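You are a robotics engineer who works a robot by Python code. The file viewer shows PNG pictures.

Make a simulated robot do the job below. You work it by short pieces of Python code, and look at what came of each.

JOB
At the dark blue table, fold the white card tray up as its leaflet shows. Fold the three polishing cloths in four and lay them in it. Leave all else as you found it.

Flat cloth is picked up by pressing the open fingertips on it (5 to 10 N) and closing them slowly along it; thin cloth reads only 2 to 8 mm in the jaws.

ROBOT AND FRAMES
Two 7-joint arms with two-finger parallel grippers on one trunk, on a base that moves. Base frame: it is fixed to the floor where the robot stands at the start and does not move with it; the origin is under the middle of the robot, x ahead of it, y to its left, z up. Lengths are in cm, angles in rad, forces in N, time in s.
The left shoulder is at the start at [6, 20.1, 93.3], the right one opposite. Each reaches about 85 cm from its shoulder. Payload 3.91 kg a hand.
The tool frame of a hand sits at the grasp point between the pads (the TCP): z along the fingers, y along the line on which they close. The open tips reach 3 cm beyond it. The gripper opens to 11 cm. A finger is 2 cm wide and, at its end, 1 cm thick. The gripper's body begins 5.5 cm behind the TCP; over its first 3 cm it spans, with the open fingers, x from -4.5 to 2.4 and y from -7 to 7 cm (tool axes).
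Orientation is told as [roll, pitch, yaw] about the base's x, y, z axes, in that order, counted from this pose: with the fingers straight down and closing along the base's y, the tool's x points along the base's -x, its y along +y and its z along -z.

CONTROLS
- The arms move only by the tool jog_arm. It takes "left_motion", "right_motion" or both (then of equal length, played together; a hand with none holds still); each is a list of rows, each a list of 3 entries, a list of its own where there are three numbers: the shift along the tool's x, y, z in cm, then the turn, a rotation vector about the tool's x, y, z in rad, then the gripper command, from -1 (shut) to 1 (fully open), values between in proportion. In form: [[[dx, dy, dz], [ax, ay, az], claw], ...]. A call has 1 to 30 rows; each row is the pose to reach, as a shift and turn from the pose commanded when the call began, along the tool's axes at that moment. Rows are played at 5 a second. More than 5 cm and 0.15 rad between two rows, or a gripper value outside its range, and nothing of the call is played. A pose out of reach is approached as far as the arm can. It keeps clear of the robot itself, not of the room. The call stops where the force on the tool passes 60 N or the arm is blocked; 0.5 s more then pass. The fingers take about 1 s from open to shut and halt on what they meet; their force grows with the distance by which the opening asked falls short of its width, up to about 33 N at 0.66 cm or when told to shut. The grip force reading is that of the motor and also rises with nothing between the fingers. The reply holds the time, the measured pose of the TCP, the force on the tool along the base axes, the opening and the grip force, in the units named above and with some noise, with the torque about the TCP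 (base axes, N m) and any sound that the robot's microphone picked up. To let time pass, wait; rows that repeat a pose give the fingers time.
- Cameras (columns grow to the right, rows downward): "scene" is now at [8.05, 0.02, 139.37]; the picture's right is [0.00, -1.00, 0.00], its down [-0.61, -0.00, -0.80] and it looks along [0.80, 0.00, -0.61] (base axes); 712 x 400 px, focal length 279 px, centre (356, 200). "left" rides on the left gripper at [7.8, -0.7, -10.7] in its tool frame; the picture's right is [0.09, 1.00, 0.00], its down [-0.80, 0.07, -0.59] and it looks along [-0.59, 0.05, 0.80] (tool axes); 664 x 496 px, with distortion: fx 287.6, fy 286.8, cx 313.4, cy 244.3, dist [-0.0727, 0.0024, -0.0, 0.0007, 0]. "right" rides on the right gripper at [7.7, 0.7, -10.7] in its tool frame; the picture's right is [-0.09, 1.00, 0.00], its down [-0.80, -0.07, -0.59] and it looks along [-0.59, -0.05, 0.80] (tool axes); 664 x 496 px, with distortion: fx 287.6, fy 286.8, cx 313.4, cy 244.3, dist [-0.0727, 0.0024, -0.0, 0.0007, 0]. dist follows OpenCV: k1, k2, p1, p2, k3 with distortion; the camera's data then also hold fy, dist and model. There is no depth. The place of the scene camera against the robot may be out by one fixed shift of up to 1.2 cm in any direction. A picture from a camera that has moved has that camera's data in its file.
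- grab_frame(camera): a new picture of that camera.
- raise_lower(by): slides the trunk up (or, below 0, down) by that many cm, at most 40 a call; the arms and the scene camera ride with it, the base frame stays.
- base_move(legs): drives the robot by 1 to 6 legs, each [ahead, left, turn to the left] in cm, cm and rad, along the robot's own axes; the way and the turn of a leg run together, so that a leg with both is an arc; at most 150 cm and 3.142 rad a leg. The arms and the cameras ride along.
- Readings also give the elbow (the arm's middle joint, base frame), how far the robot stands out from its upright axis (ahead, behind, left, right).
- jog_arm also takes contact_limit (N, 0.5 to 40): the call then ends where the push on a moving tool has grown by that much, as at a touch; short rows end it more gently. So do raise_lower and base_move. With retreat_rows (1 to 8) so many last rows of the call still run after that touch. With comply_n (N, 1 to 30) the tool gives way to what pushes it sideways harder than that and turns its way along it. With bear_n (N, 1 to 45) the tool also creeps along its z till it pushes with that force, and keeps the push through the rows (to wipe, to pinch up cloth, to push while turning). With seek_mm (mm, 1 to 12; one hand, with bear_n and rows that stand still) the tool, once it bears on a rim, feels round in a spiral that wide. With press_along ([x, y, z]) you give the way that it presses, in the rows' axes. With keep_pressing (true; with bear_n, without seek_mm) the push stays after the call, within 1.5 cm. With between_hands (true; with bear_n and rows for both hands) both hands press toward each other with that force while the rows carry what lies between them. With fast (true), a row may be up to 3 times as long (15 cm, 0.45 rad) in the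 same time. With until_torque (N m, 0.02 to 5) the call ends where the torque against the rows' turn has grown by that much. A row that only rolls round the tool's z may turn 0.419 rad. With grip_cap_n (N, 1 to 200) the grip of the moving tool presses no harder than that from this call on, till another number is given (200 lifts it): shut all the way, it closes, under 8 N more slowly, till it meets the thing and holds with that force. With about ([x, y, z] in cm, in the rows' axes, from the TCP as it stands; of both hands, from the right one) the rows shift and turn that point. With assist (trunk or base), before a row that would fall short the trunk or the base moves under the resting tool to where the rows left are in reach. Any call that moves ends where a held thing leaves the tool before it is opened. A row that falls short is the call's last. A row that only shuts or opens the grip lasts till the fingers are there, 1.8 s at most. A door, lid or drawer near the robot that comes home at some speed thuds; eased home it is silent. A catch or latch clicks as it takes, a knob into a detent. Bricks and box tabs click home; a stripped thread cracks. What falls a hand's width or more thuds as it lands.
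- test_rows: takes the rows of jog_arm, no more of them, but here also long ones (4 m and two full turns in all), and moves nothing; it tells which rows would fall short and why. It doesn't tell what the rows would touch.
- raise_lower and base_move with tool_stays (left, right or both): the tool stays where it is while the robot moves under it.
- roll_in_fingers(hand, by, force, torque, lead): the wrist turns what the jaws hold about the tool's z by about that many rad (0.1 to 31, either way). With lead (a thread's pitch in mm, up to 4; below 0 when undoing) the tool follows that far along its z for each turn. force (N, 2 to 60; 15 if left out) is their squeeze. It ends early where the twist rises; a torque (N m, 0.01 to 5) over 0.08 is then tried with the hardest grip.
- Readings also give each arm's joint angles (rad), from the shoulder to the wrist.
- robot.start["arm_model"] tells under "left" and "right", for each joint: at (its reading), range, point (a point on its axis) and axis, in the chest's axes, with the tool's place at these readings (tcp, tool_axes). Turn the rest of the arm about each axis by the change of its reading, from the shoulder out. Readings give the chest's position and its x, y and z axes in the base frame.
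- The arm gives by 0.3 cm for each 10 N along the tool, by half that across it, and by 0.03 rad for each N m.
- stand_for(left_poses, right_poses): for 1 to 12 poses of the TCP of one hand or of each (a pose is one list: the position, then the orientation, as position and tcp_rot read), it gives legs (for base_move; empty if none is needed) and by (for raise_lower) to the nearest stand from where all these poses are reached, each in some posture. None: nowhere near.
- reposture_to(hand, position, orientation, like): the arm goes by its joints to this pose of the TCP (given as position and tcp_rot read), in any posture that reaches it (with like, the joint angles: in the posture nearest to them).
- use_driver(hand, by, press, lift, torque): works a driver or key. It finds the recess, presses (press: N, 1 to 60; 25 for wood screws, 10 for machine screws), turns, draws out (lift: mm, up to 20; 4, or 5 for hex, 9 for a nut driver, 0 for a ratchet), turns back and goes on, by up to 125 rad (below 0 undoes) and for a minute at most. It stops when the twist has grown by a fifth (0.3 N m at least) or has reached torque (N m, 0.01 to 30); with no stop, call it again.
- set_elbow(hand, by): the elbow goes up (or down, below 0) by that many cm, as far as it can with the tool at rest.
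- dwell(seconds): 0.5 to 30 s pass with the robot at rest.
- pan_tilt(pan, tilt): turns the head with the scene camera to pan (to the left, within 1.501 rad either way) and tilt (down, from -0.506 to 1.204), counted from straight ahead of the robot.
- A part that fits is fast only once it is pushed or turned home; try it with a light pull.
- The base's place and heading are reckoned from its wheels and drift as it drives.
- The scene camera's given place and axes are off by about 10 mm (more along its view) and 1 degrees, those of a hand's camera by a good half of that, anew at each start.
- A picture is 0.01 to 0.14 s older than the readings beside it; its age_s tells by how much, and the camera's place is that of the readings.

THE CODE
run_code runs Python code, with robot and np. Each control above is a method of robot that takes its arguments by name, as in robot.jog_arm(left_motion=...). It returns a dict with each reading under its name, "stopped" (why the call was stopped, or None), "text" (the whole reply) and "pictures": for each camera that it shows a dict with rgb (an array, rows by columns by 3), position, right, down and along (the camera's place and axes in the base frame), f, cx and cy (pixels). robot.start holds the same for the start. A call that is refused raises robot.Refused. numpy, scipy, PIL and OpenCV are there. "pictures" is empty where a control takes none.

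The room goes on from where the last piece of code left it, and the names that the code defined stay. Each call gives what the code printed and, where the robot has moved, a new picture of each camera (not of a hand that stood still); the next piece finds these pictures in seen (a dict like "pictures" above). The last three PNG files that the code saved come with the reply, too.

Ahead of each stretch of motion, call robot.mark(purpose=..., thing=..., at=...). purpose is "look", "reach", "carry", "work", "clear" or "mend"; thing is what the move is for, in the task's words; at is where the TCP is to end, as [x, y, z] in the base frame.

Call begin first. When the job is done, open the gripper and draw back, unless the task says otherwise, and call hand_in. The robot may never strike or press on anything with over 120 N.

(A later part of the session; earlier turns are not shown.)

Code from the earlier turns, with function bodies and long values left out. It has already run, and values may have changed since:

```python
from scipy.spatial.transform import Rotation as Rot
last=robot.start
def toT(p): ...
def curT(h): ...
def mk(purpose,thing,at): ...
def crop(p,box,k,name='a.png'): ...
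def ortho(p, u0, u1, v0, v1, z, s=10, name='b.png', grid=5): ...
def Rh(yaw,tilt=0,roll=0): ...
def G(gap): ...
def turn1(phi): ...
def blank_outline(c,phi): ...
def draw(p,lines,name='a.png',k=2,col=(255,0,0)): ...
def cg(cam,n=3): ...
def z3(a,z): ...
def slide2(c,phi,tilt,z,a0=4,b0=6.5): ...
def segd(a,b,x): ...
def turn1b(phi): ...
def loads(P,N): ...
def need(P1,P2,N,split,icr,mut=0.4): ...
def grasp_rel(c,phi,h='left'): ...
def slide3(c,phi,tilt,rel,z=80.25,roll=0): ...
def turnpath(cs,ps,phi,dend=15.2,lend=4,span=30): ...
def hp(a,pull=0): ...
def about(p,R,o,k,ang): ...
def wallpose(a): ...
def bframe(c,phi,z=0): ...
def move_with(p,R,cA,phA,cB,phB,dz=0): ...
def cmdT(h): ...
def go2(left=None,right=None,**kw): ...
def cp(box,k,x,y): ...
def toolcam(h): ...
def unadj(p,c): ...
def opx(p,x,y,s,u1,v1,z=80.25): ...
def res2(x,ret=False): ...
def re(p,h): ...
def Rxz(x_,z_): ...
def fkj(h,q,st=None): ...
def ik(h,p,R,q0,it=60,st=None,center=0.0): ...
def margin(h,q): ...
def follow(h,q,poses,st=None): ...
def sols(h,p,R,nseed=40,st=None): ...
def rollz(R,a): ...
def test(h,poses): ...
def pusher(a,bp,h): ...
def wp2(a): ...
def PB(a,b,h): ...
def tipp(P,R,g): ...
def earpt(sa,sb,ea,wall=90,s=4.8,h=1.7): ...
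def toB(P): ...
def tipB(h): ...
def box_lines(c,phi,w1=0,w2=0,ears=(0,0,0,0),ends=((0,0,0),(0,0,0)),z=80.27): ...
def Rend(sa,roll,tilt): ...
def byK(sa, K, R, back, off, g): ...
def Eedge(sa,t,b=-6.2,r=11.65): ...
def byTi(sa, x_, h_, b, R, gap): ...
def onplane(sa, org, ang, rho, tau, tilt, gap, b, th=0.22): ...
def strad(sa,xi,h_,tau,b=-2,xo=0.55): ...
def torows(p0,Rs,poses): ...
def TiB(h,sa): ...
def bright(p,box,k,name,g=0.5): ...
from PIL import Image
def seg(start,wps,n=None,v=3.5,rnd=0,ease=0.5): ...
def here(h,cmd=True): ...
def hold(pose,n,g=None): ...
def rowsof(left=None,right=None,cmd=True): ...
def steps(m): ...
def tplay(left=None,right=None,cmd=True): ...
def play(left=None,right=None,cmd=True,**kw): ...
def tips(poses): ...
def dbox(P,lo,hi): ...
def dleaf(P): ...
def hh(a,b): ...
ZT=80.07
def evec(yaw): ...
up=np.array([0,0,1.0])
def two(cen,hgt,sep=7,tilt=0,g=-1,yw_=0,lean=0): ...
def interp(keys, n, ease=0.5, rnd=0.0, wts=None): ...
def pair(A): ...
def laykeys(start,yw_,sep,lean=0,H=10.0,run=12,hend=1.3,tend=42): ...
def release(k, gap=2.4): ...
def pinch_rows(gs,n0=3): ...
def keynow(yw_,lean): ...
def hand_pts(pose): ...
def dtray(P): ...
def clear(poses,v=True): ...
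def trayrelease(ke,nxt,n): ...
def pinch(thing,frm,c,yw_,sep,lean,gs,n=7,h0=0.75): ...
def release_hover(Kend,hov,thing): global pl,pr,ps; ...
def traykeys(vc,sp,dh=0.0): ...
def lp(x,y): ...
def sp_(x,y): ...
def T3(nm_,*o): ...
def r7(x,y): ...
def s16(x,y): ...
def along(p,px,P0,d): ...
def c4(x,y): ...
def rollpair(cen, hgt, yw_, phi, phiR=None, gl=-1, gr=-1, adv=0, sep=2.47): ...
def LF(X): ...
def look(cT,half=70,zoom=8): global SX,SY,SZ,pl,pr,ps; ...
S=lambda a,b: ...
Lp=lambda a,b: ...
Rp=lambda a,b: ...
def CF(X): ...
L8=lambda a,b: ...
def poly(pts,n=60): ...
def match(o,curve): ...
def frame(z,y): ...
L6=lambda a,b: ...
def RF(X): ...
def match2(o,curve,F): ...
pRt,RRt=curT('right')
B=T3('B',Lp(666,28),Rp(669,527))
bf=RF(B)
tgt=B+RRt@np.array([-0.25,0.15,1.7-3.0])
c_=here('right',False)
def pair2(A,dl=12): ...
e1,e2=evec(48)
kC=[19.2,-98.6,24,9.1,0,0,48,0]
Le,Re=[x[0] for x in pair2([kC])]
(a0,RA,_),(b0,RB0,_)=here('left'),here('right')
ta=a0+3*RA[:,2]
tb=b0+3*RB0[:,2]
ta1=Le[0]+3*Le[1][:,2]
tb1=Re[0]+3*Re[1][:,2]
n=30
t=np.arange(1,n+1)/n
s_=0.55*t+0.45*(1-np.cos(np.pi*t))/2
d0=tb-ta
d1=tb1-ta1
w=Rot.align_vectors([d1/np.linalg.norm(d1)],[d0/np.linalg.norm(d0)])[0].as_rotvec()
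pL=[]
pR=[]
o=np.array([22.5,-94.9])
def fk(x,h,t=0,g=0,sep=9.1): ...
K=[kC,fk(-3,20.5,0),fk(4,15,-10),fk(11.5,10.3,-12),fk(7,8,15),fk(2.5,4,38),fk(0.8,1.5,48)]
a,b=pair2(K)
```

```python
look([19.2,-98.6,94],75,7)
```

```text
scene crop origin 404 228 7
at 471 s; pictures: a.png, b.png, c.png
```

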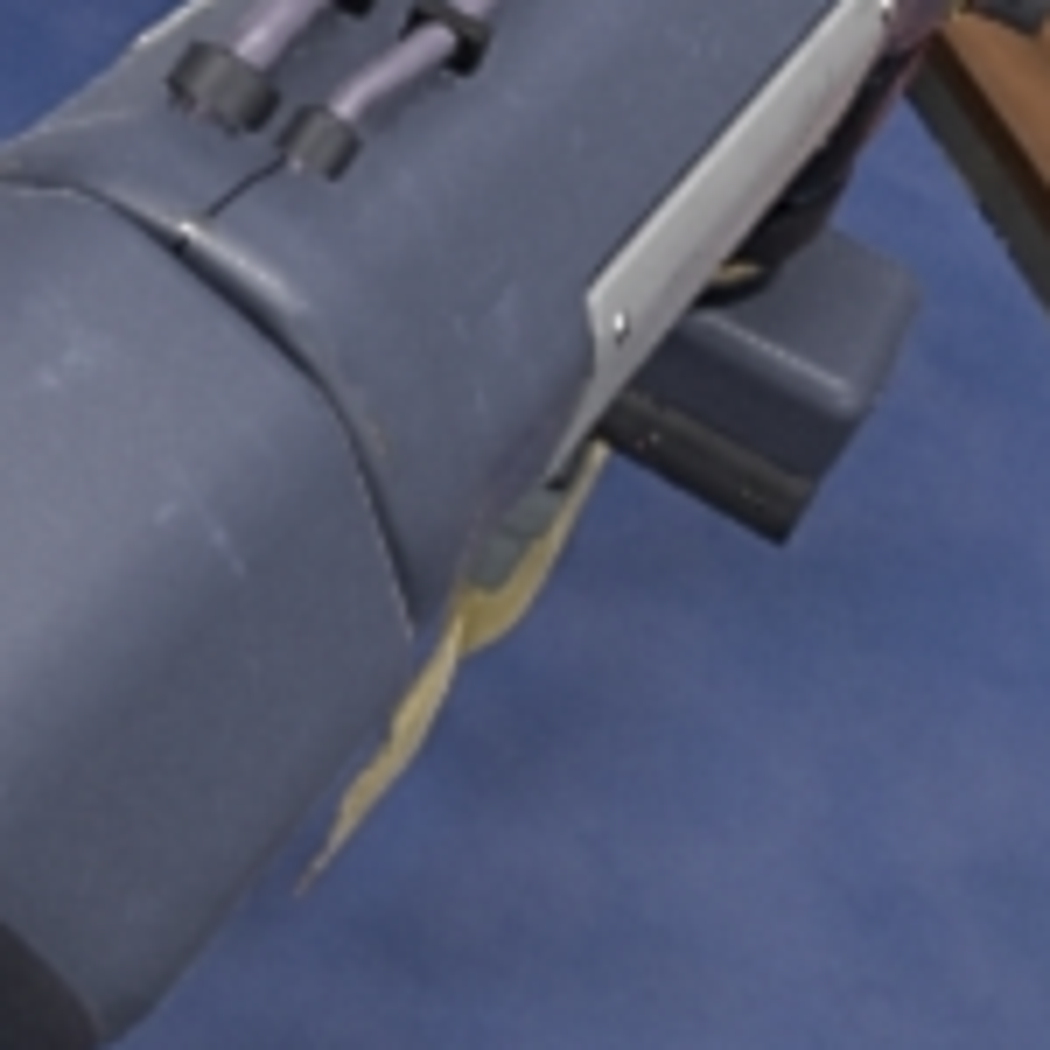

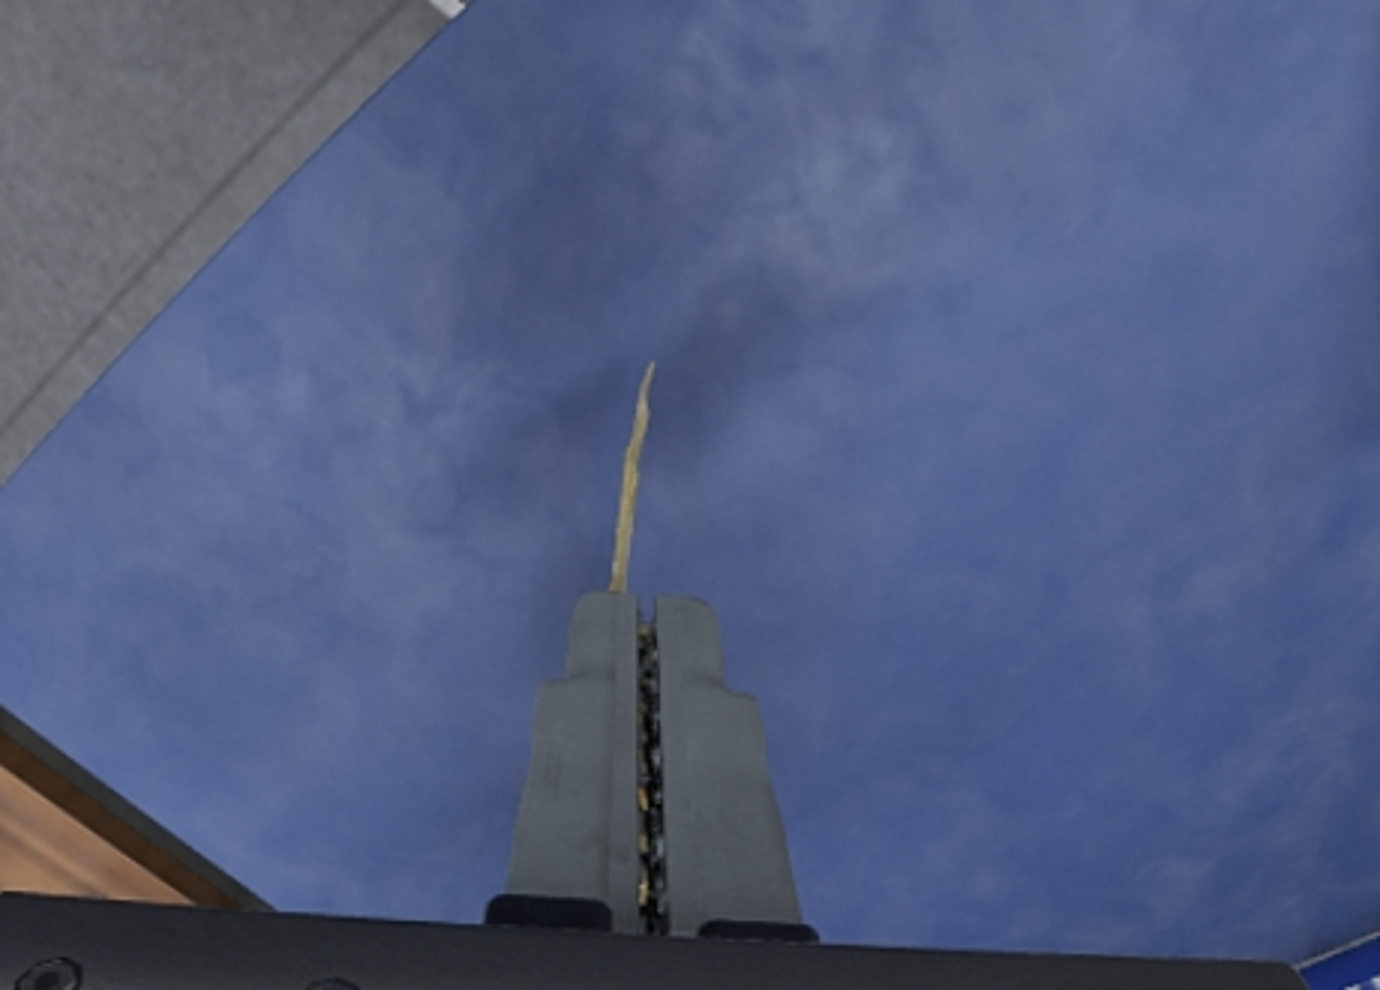

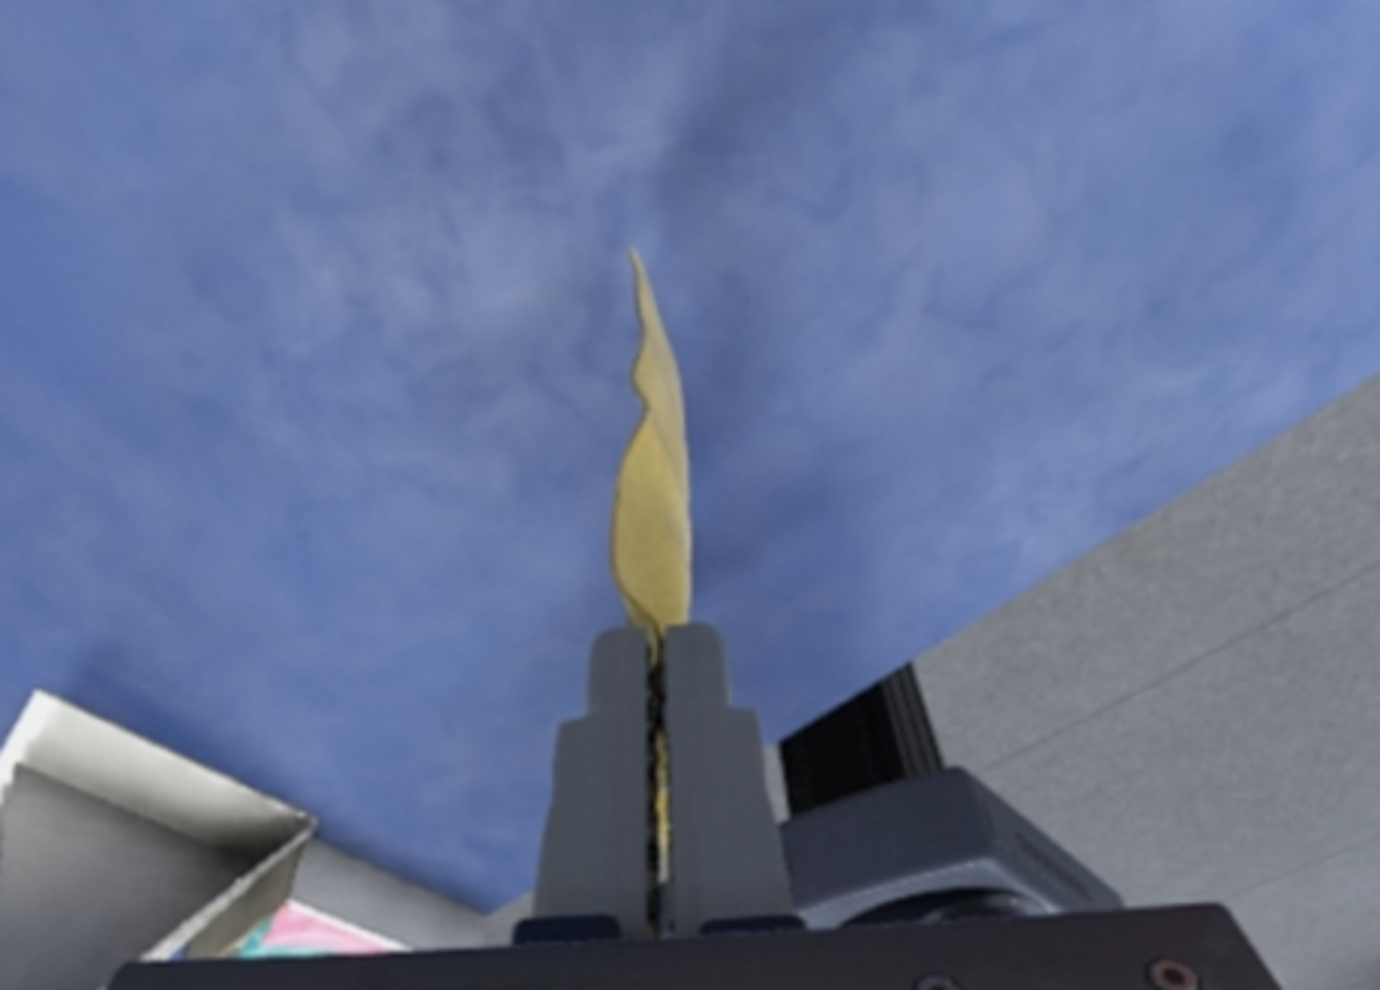

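```python
K=[kC,fk(-3.0,20.2,0,sep=9.25),fk(1.5,17,0,sep=9.25),fk(7,13.2,0,sep=9.25),fk(12,10.6,0,sep=9.25)]
A=interp(K,20,0.5,1.0);pL,pR=pair2(A);clear(pL);clear(pR)
if tplay(left=pL,right=pR):
    mk('work','yellow polishing cloth (lay the lower half down)',pL[-1][0]);r=play(left=pL,right=pR)
    print('elbows',toT(last['left_elbow']),toT(last['right_elbow']))
    pl=cg('left',5);pr=cg('right',5);ps=cg('scene',5)
    Image.fromarray(np.hstack([ortho(p,10,42,-108,-76,ZT+0.1,s=22,name=None,grid=2) for p in(pl,pr)])).save('a.png')
```

```text
body-table 19.1  fingers-table 10.6  leaflet 11.0  tray 20.9 [19 19 19 19]
body-table 17.9  fingers-table 9.9  leaflet 26.9  tray 37.8 [19 19 19 19]
{'left_motion': (20, np.float64(1.42), np.float64(0.004)), 'right_motion': (20, np.float64(1.42), np.float64(0.003))}
every row is in reach
t 475.5 stopped: None
  left T [ 23.69  -79.844  93.64 ] rpyT [ 0.004  0.004 -0.737] F [ 0.632  0.031 -0.3  ] gap 0.15 32.9 q [-0.92, 1.016, -0.55, 1.29, 0.178, 1.115, -0.272]
  right T [ 37.884 -92.718  93.02 ] rpyT [ 0.002 -0.206  2.404] F [ 0.316  0.015 -0.6  ] gap 0.19 33.4 q [0.26, 1.159, 0.86, 0.733, -0.935, 1.67, -2.103]
  > left joints allow a turn about the tool's z of: [3.316, -3.665]
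  > right joints allow a turn about the tool's z of: [5.411, -0.873]
  > stops so far: 1
elbows [ -1.717 -67.33  128.   ] [  10.855 -104.393  113.4  ]
at 476 s; pictures: scene, right, left, a.png
```

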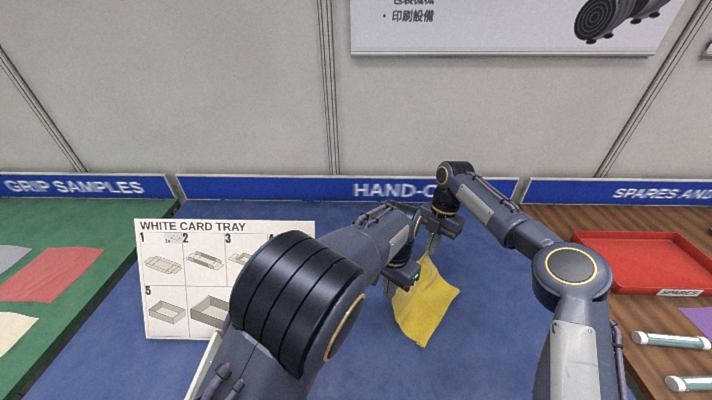

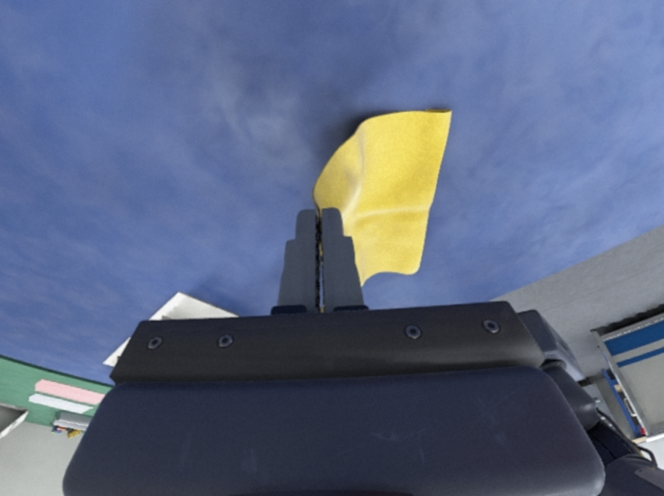

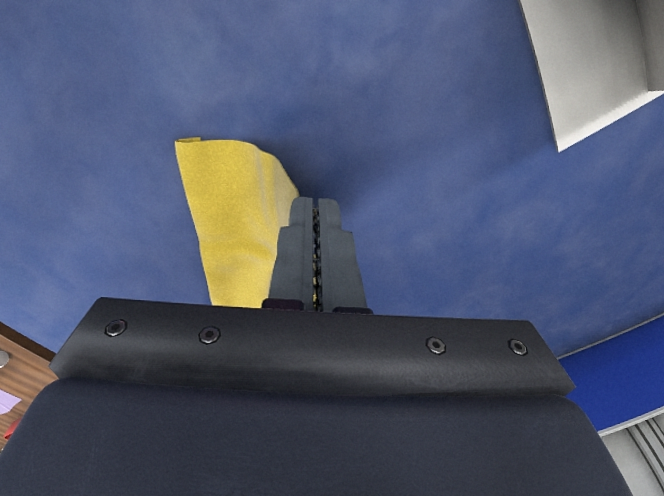

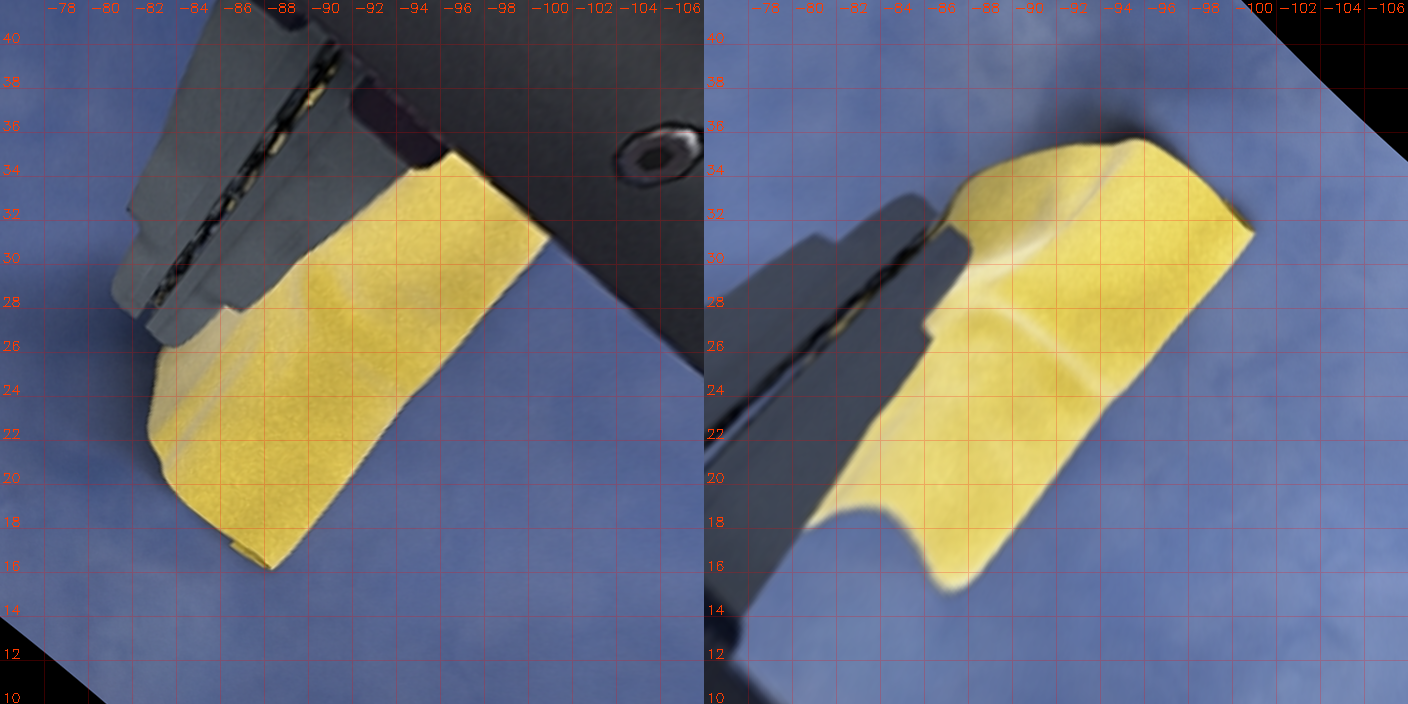

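```python
pl=cg('left',10);pr=cg('right',10)
a=Image.fromarray(pl['rgb']).crop((165,120,255,180)).resize((1080,720),Image.BICUBIC)
b=Image.fromarray(pr['rgb']).crop((380,90,470,150)).resize((1080,720),Image.BICUBIC)
Image.fromarray(np.vstack([np.array(a),np.array(b)])).save('a.png')
crop(ps,(380,245,475,355),10,'b.png')
```

```text
at 476 s; pictures: a.png, b.png
```

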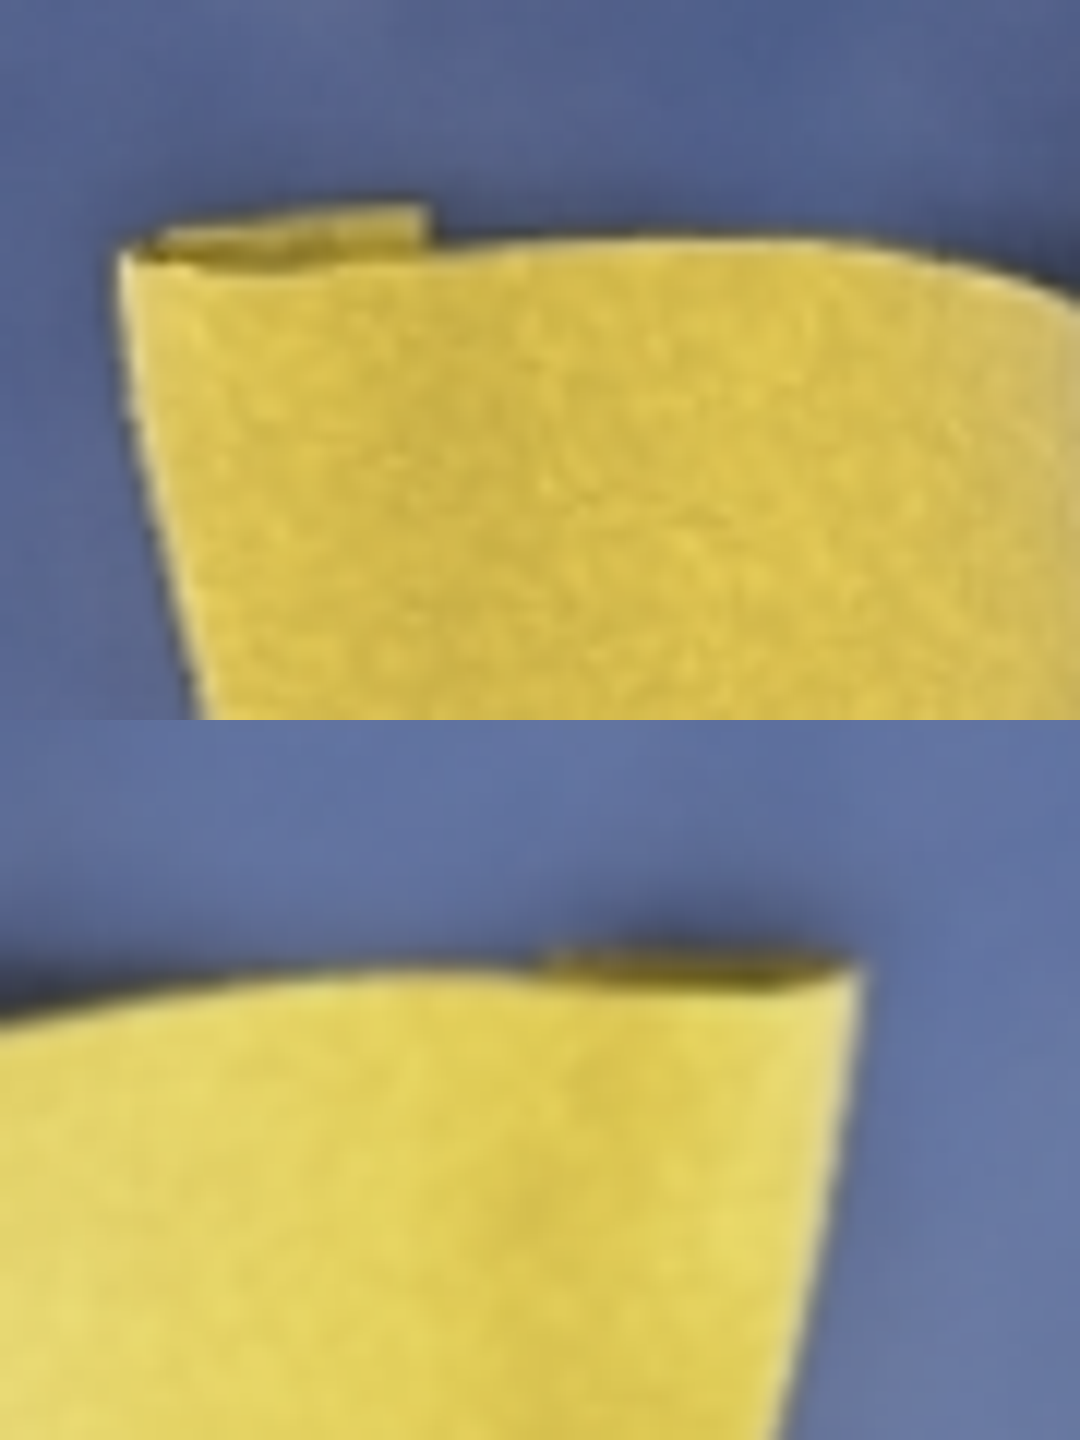

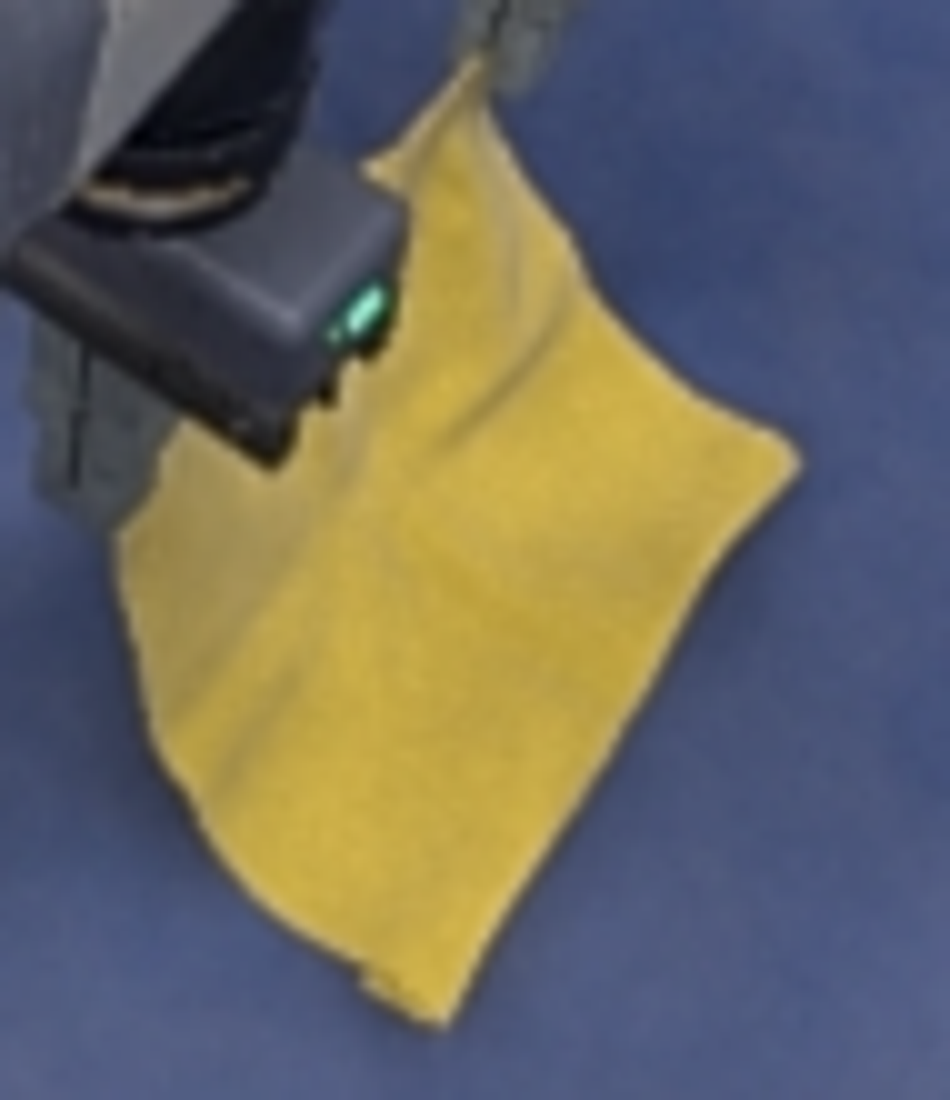

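```python
K=[fk(12,10.6,0,sep=9.25),fk(9.5,16,0,sep=9.25),fk(9.5,19.5,0,sep=9.25),fk(9.5,21.8,0,sep=9.25)]
A=interp(K,16,0.9,1.5);pL,pR=pair2(A)
if tplay(left=pL,right=pR):
    mk('mend','yellow polishing cloth (free its turned-under edge)',pL[-1][0]);r=play(left=pL,right=pR)
    print('elbows',toT(last['left_elbow']),toT(last['right_elbow']))
K2=[fk(0,19,0),fk(-9,10.5,0),fk(-3,7,-10),fk(1,3,-22),fk(3,1.4,-28),fk(5,2.4,-28)]
a,b=pair2(K2);print(robot.test_rows(**rowsof(a,b))['text'])
```

```text
{'left_motion': (16, np.float64(1.08), np.float64(0.007)), 'right_motion': (16, np.float64(1.08), np.float64(0.006))}
every row is in reach
t 479.1 stopped: None
  left T [ 21.999 -81.541 104.89 ] rpyT [-0.002 -0.002 -0.728] F [ 0.428 -0.327 -0.4  ] gap 0.15 33.2 q [-1.002, 0.902, -0.581, 1.129, 0.157, 1.398, -0.201]
  right T [ 36.242 -94.356 104.34 ] rpyT [ 0.    -0.206  2.413] F [ 0.235 -0.273 -0.2  ] gap 0.19 32.8 q [0.185, 1.018, 0.86, 0.6, -0.878, 1.89, -2.161]
  > left joints allow a turn about the tool's z of: [3.142, -3.665]
  > right joints allow a turn about the tool's z of: [5.236, -0.873]
  > stops so far: 1
elbows [ -4.83  -65.836 130.8  ] [   9.188 -103.303  118.3  ]
every row is in reach
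at 479 s; pictures: scene, right, left
```

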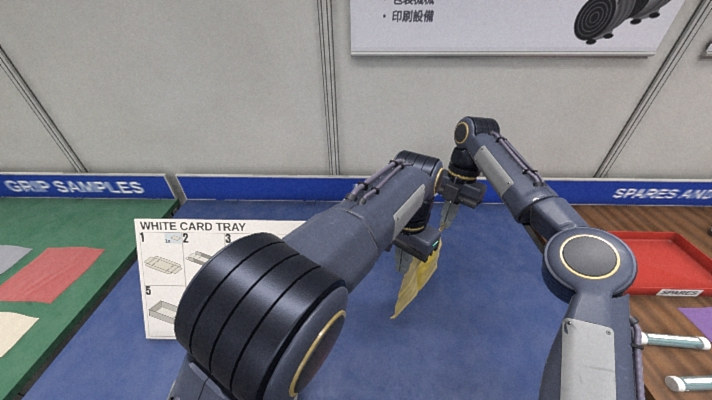

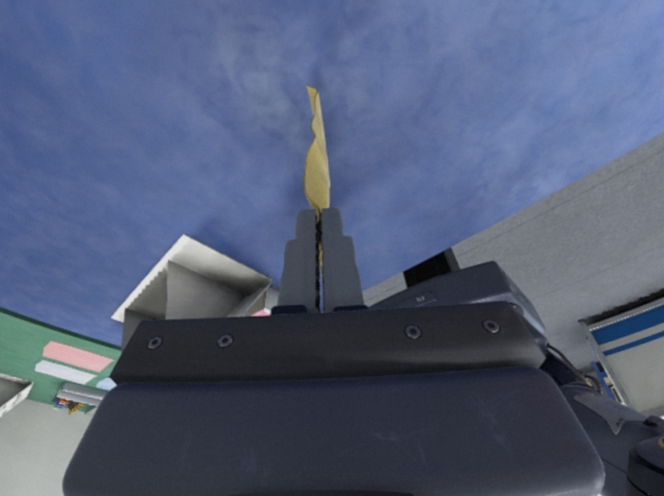

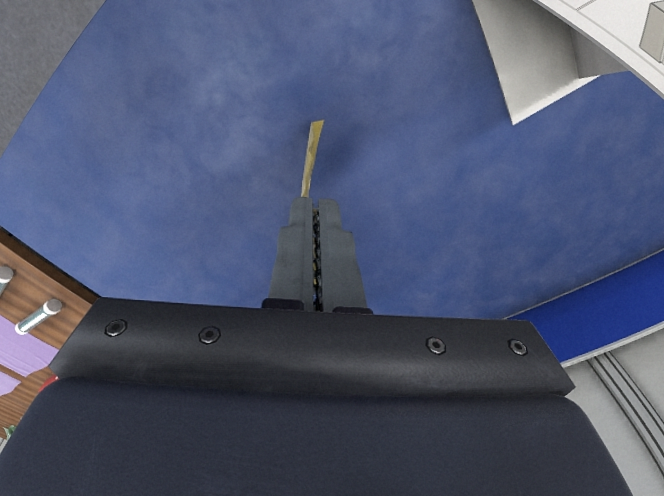

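```python
look([*fk(9.5,0)[:2],90],65,8)
```

```text
scene crop origin 354 212 8
at 481 s; pictures: a.png, b.png, c.png
```

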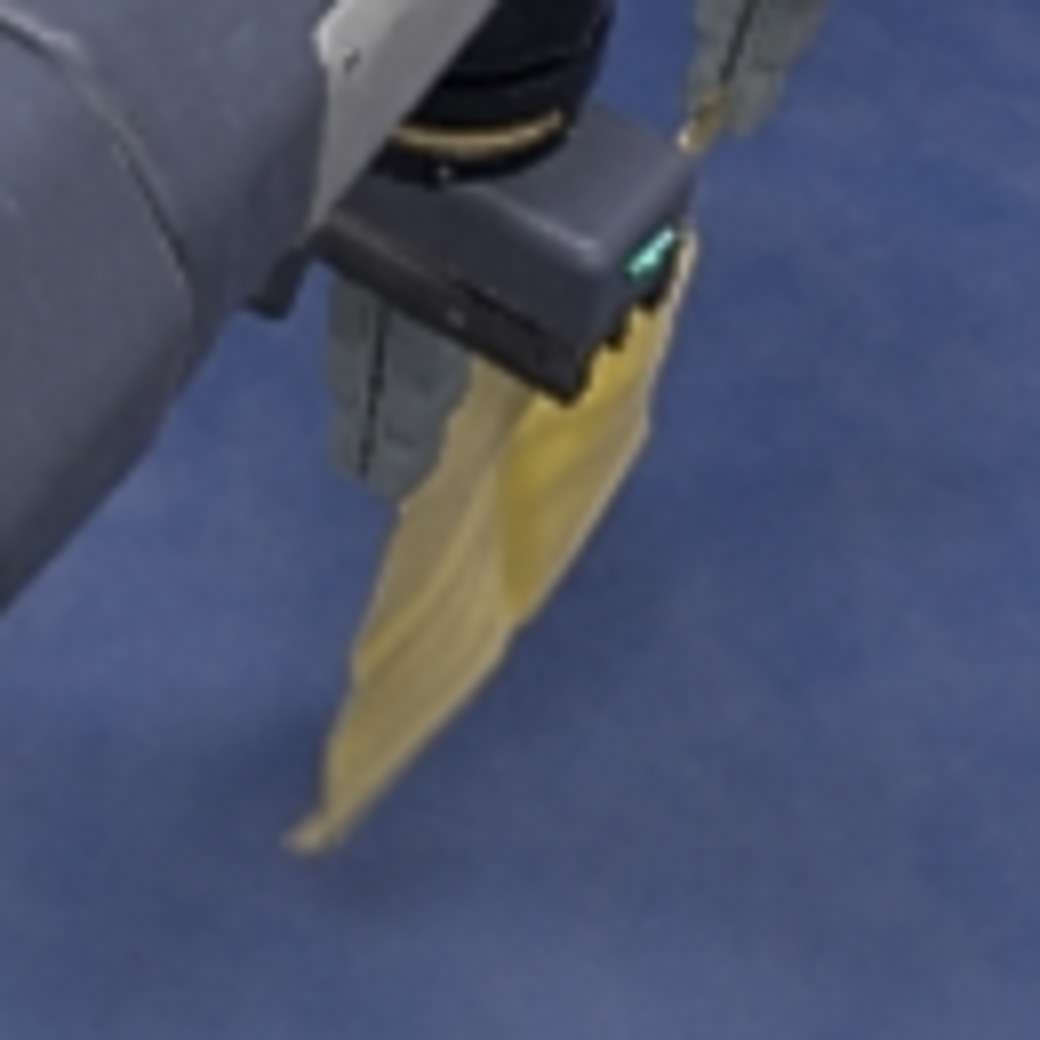

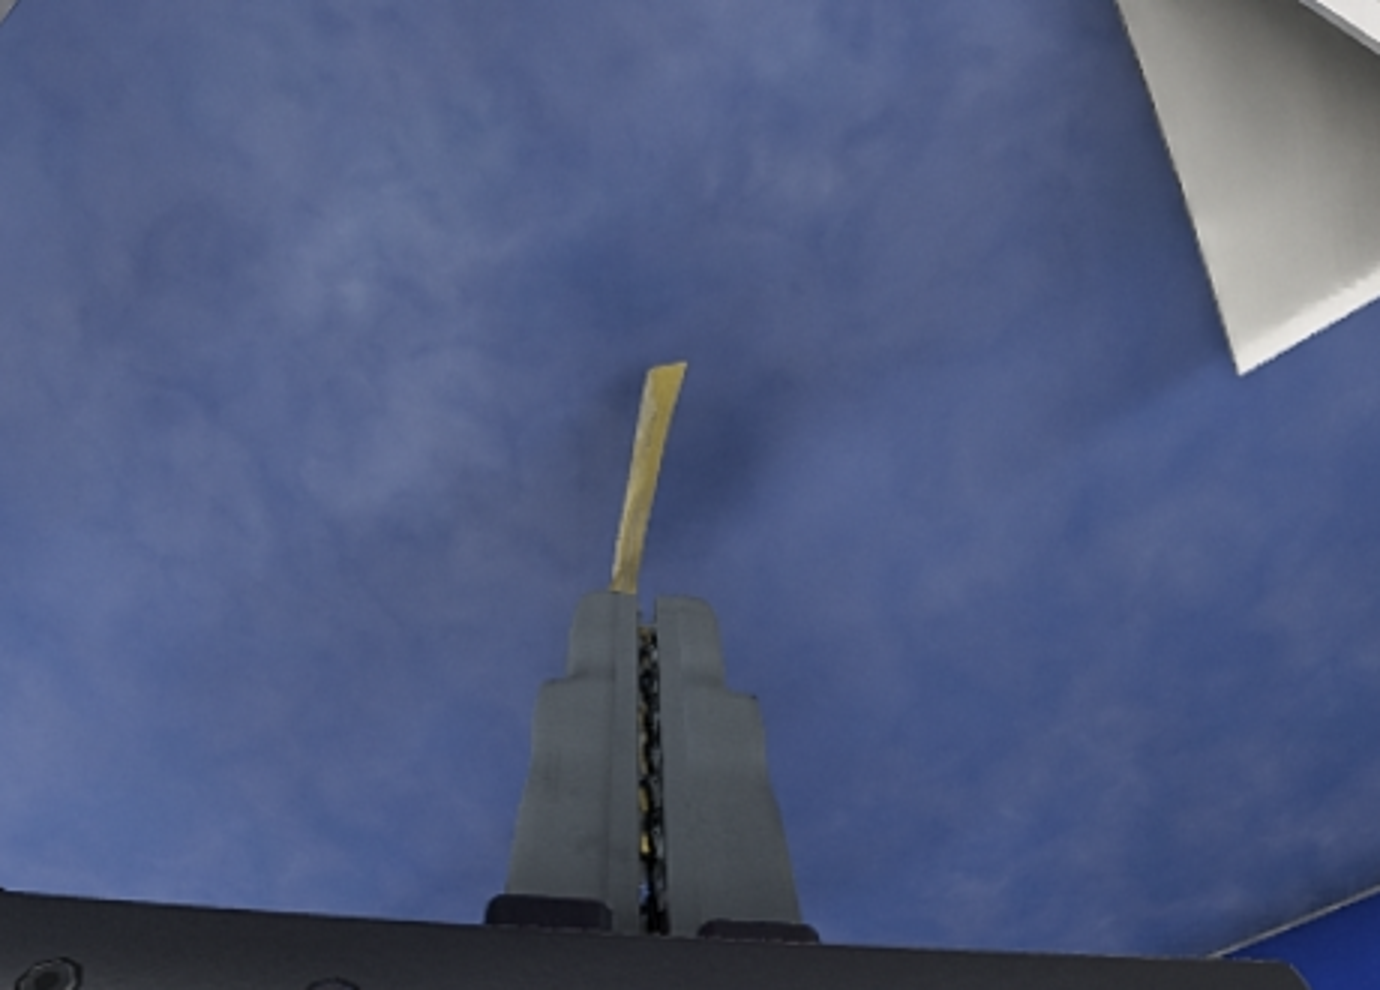

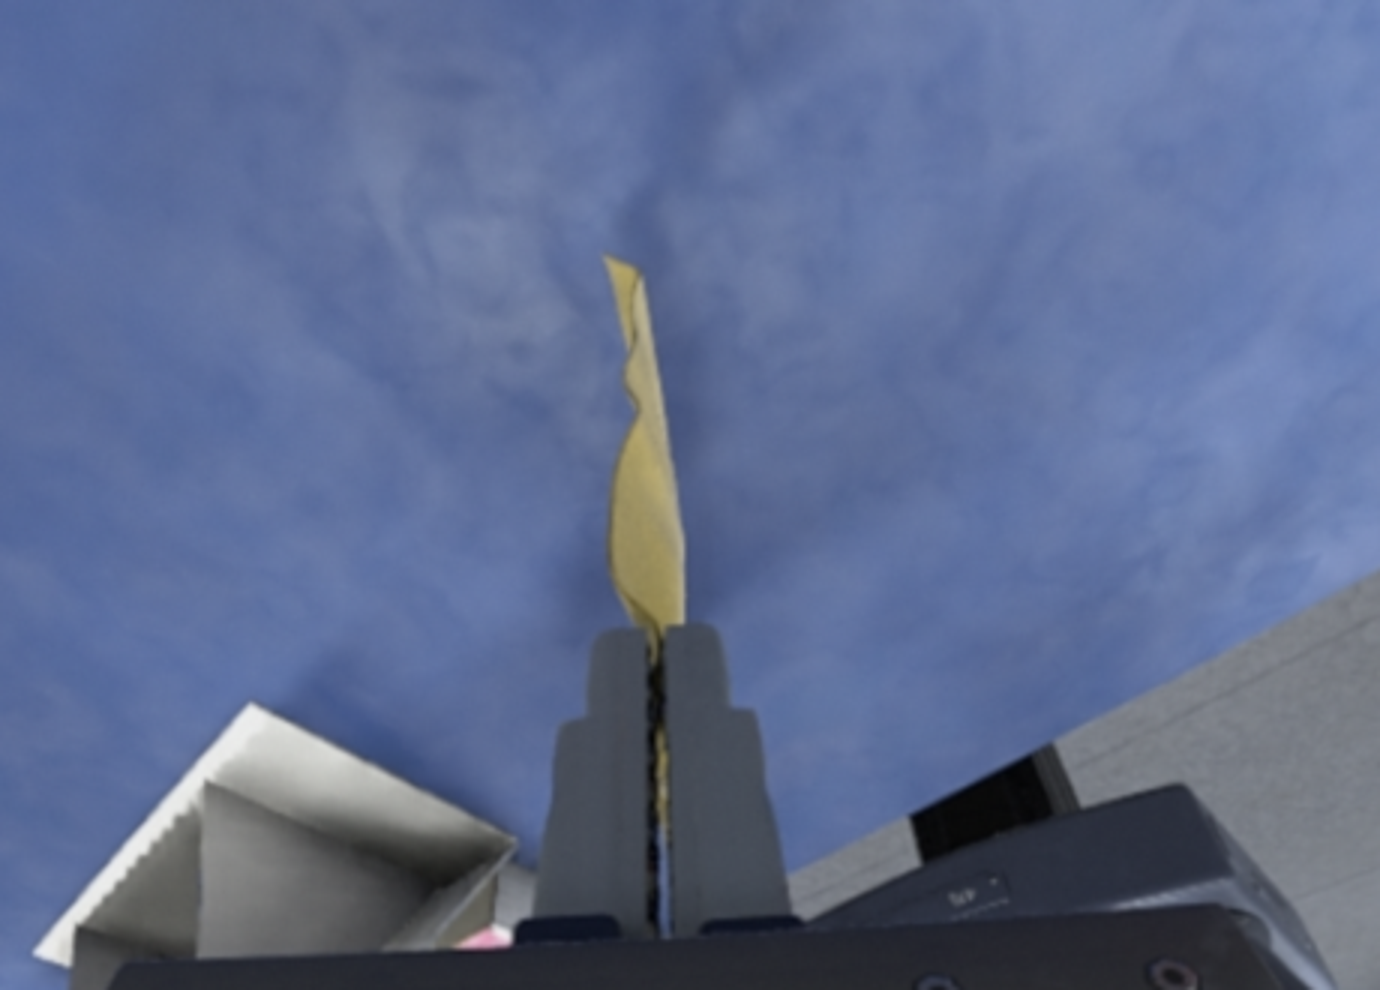

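```python
print(T3('left bottom',S(285,843),Lp(686,362))[2]-ZT)
K=[fk(9.5,21.8,0,sep=9.25),fk(7.5,19.6,0,sep=9.25),fk(1.5,17.4,0,sep=9.25),fk(-4,14,0,sep=9.25),fk(-9.5,10.4,0,sep=9.25)]
A=interp(K,24,0.5,1.0);pL,pR=pair2(A);clear(pL);clear(pR)
if tplay(left=pL,right=pR):
    mk('work','yellow polishing cloth (lay the lower half down)',pL[-1][0]);r=play(left=pL,right=pR)
    print('elbows',toT(last['left_elbow']),toT(last['right_elbow']))
    pl=cg('left',5);pr=cg('right',5);ps=cg('scene',5)
    Image.fromarray(np.hstack([ortho(p,6,38,-112,-80,ZT+0.1,s=22,name=None,grid=2) for p in(pl,pr)])).save('a.png')
```

```text
left bottom [ 22.842 -80.138  82.029] [0.06, 0.06]
1.958996339874659
body-table 18.9  fingers-table 10.4  leaflet 15.5  tray 26.9 [23 23  0  3]
body-table 17.7  fingers-table 9.7  leaflet 27.7  tray 41.3 [23 23  0  2]
{'left_motion': (24, np.float64(1.2), np.float64(0.006)), 'right_motion': (24, np.float64(1.2), np.float64(0.006))}
every row is in reach
t 486.5 stopped: None
  left T [  9.167 -95.81   93.53 ] rpyT [-0.004 -0.002 -0.739] F [ 0.112 -0.343 -0.4  ] gap 0.15 33.0 q [-1.271, 1.129, -0.48, 1.241, 0.267, 1.14, 0.096]
  right T [  23.38  -108.544   92.89 ] rpyT [ 0.    -0.211  2.406] F [-0.027 -0.096 -0.5  ] gap 0.19 33.3 q [0.864, 0.791, 0.965, 1.377, -0.838, 1.491, -2.22]
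  > left joints allow a turn about the tool's z of: [3.665, -3.316]
  > right joints allow a turn about the tool's z of: [5.934, -0.873]
  > stops so far: 1
elbows [-10.045 -74.449 127.1  ] [  -3.443 -117.628  119.5  ]
at 487 s; pictures: scene, right, left, a.png
```

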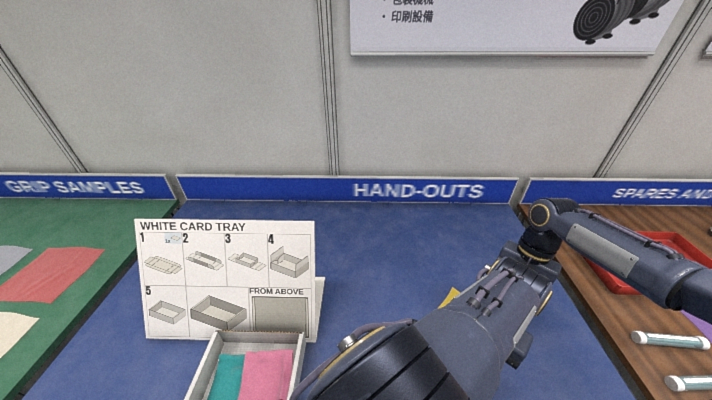

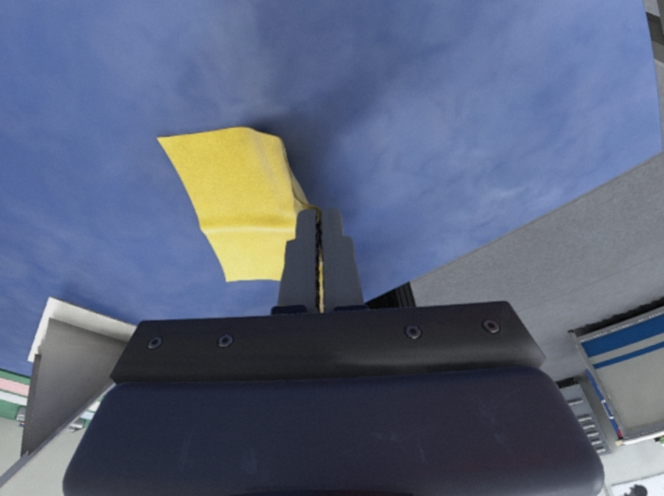

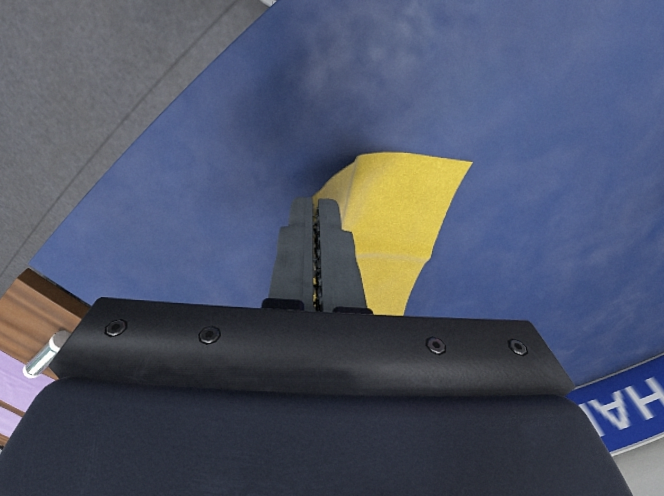

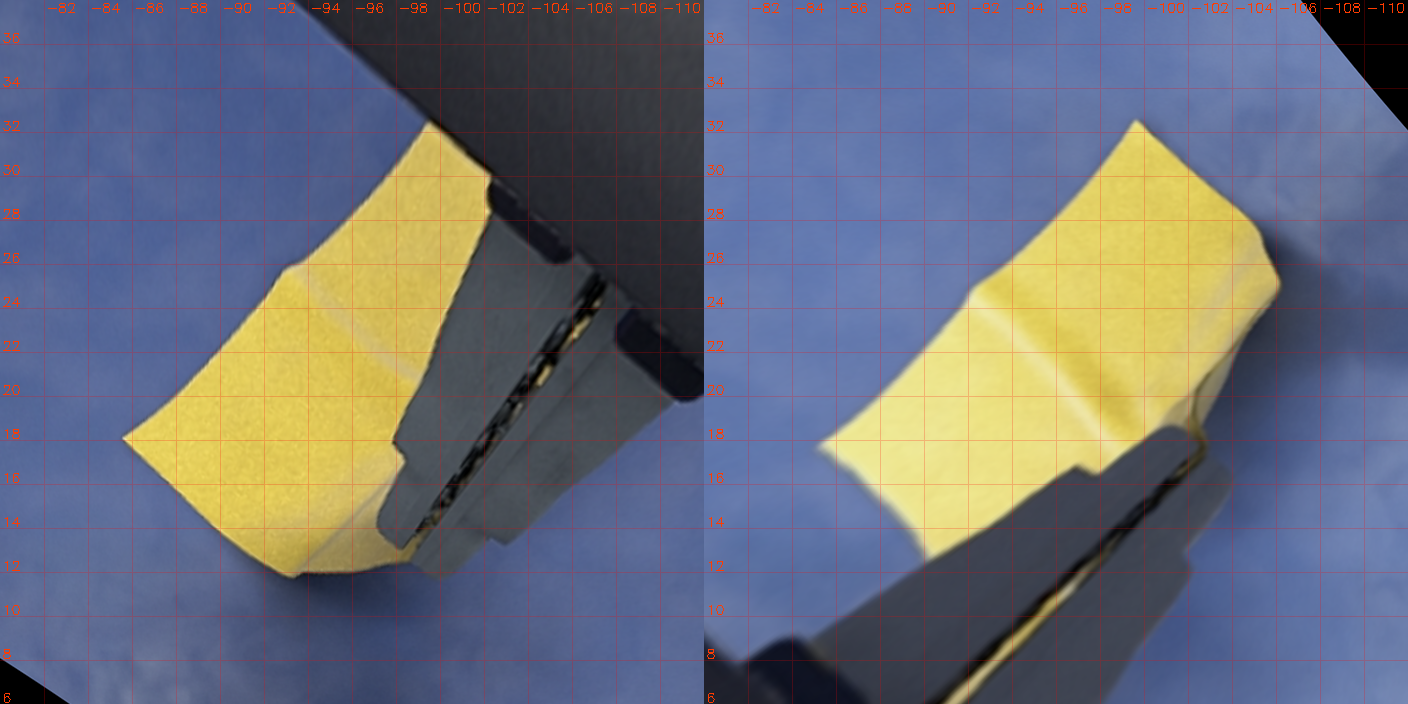

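```python
def fk2(x,h,t,y,yw_,sep=9.35,g=0): return [*(o+e1[:2]*x+e2[:2]*y),h,sep,t,g,yw_,0]
def pair3(A):
    L=[two(k[:2],k[2],k[3],k[4],G(k[5]),k[6],k[7])[0] for k in A];R_=[two(k[:2],k[2]-0.5*np.clip((k[2]-3)/7,0,1)+0.1,k[3],k[4],G(k[5]),k[6],k[7]+12*np.clip((k[2]-1)/9,0.3,1))[1] for k in A];return L,R_
for tend in(-38,-33,-28):
    K=[fk2(-9.5,10.4,0,0,48,9.25),fk2(-5,8.6,tend*0.3,-0.2,46.5),fk2(-1.5,6.2,tend*0.6,-0.4,45),fk2(0.8,3.6,tend*0.88,-0.47,43.6),fk2(1.6,1.5,tend,-0.47,43.1,9.45)]
    A=interp(K,22,0.7,1.0);pL,pR=pair3(A);clear(pL);clear(pR)
    kend=K[-1];rel=[fk2(4.5,2.8,tend,-0.47,43.1,9.45,2.2),fk2(5,6,tend*0.7,-0.47,43.1,9.45,2.6)];a,b=pair3(rel)
    ok=tplay(left=pL+a,right=pR+b);print(tend,ok,'left wrist',pL[-1][0]-20.5*pL[-1][1][:,2])
    if ok: break
```

```text
body-table 3.9  fingers-table 0.9  leaflet 10.4  tray 15.1 [21 21 21 21]
body-table 3.9  fingers-table 0.9  leaflet 27.3  tray 37.1 [21 21 21 21]
{'left_motion': (24, np.float64(3.52), np.float64(0.199)), 'right_motion': (24, np.float64(3.29), np.float64(0.206))}
every row is in reach
-38 True left wrist [ 28.027 -77.24  100.088]
at 487 s; pictures: scene
```

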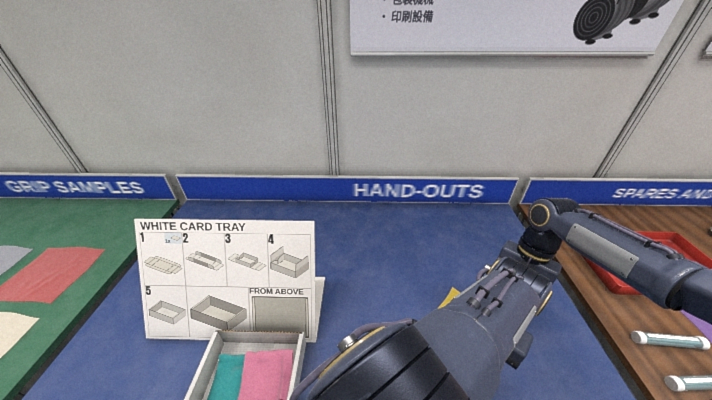

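```python
mk('work','yellow polishing cloth (fold it in half)',pL[-1][0]);r=play(left=pL,right=pR)
print('elbows',toT(last['left_elbow']),toT(last['right_elbow']))
pl=cg('left',5);pr=cg('right',5);ps=cg('scene',5)
Image.fromarray(np.hstack([ortho(p,6,38,-112,-80,ZT+0.2,s=22,name=None,grid=2) for p in(pl,pr)])).save('a.png')
Image.fromarray(np.vstack([np.array(Image.fromarray(p['rgb']).crop((120,70,520,270)).resize((1400,700),Image.BICUBIC)) for p in(pl,pr)])).save('b.png')
```

```text
t 491.6 stopped: None
  left T [ 18.832 -85.805  83.93 ] rpyT [-0.66  -0.002 -0.814] F [ 0.578 -0.162 -0.1  ] gap 0.15 32.6 q [-0.539, 1.215, -0.164, 1.225, 0.515, 1.145, -0.599]
  right T [ 31.825 -99.745  84.01 ] rpyT [ 0.663 -0.051  2.284] F [-0.562 -0.154 -0.9  ] gap 0.19 32.9 q [0.178, 1.316, 0.503, 0.723, -1.117, 1.897, -2.009]
  > left joints allow a turn about the tool's z of: [3.142, -3.84]
  > right joints allow a turn about the tool's z of: [5.236, -0.873]
  > stops so far: 1
elbows [  8.045 -63.21  120.2  ] [  13.047 -100.645  109.5  ]
at 492 s; pictures: scene, right, left, a.png, b.png
```

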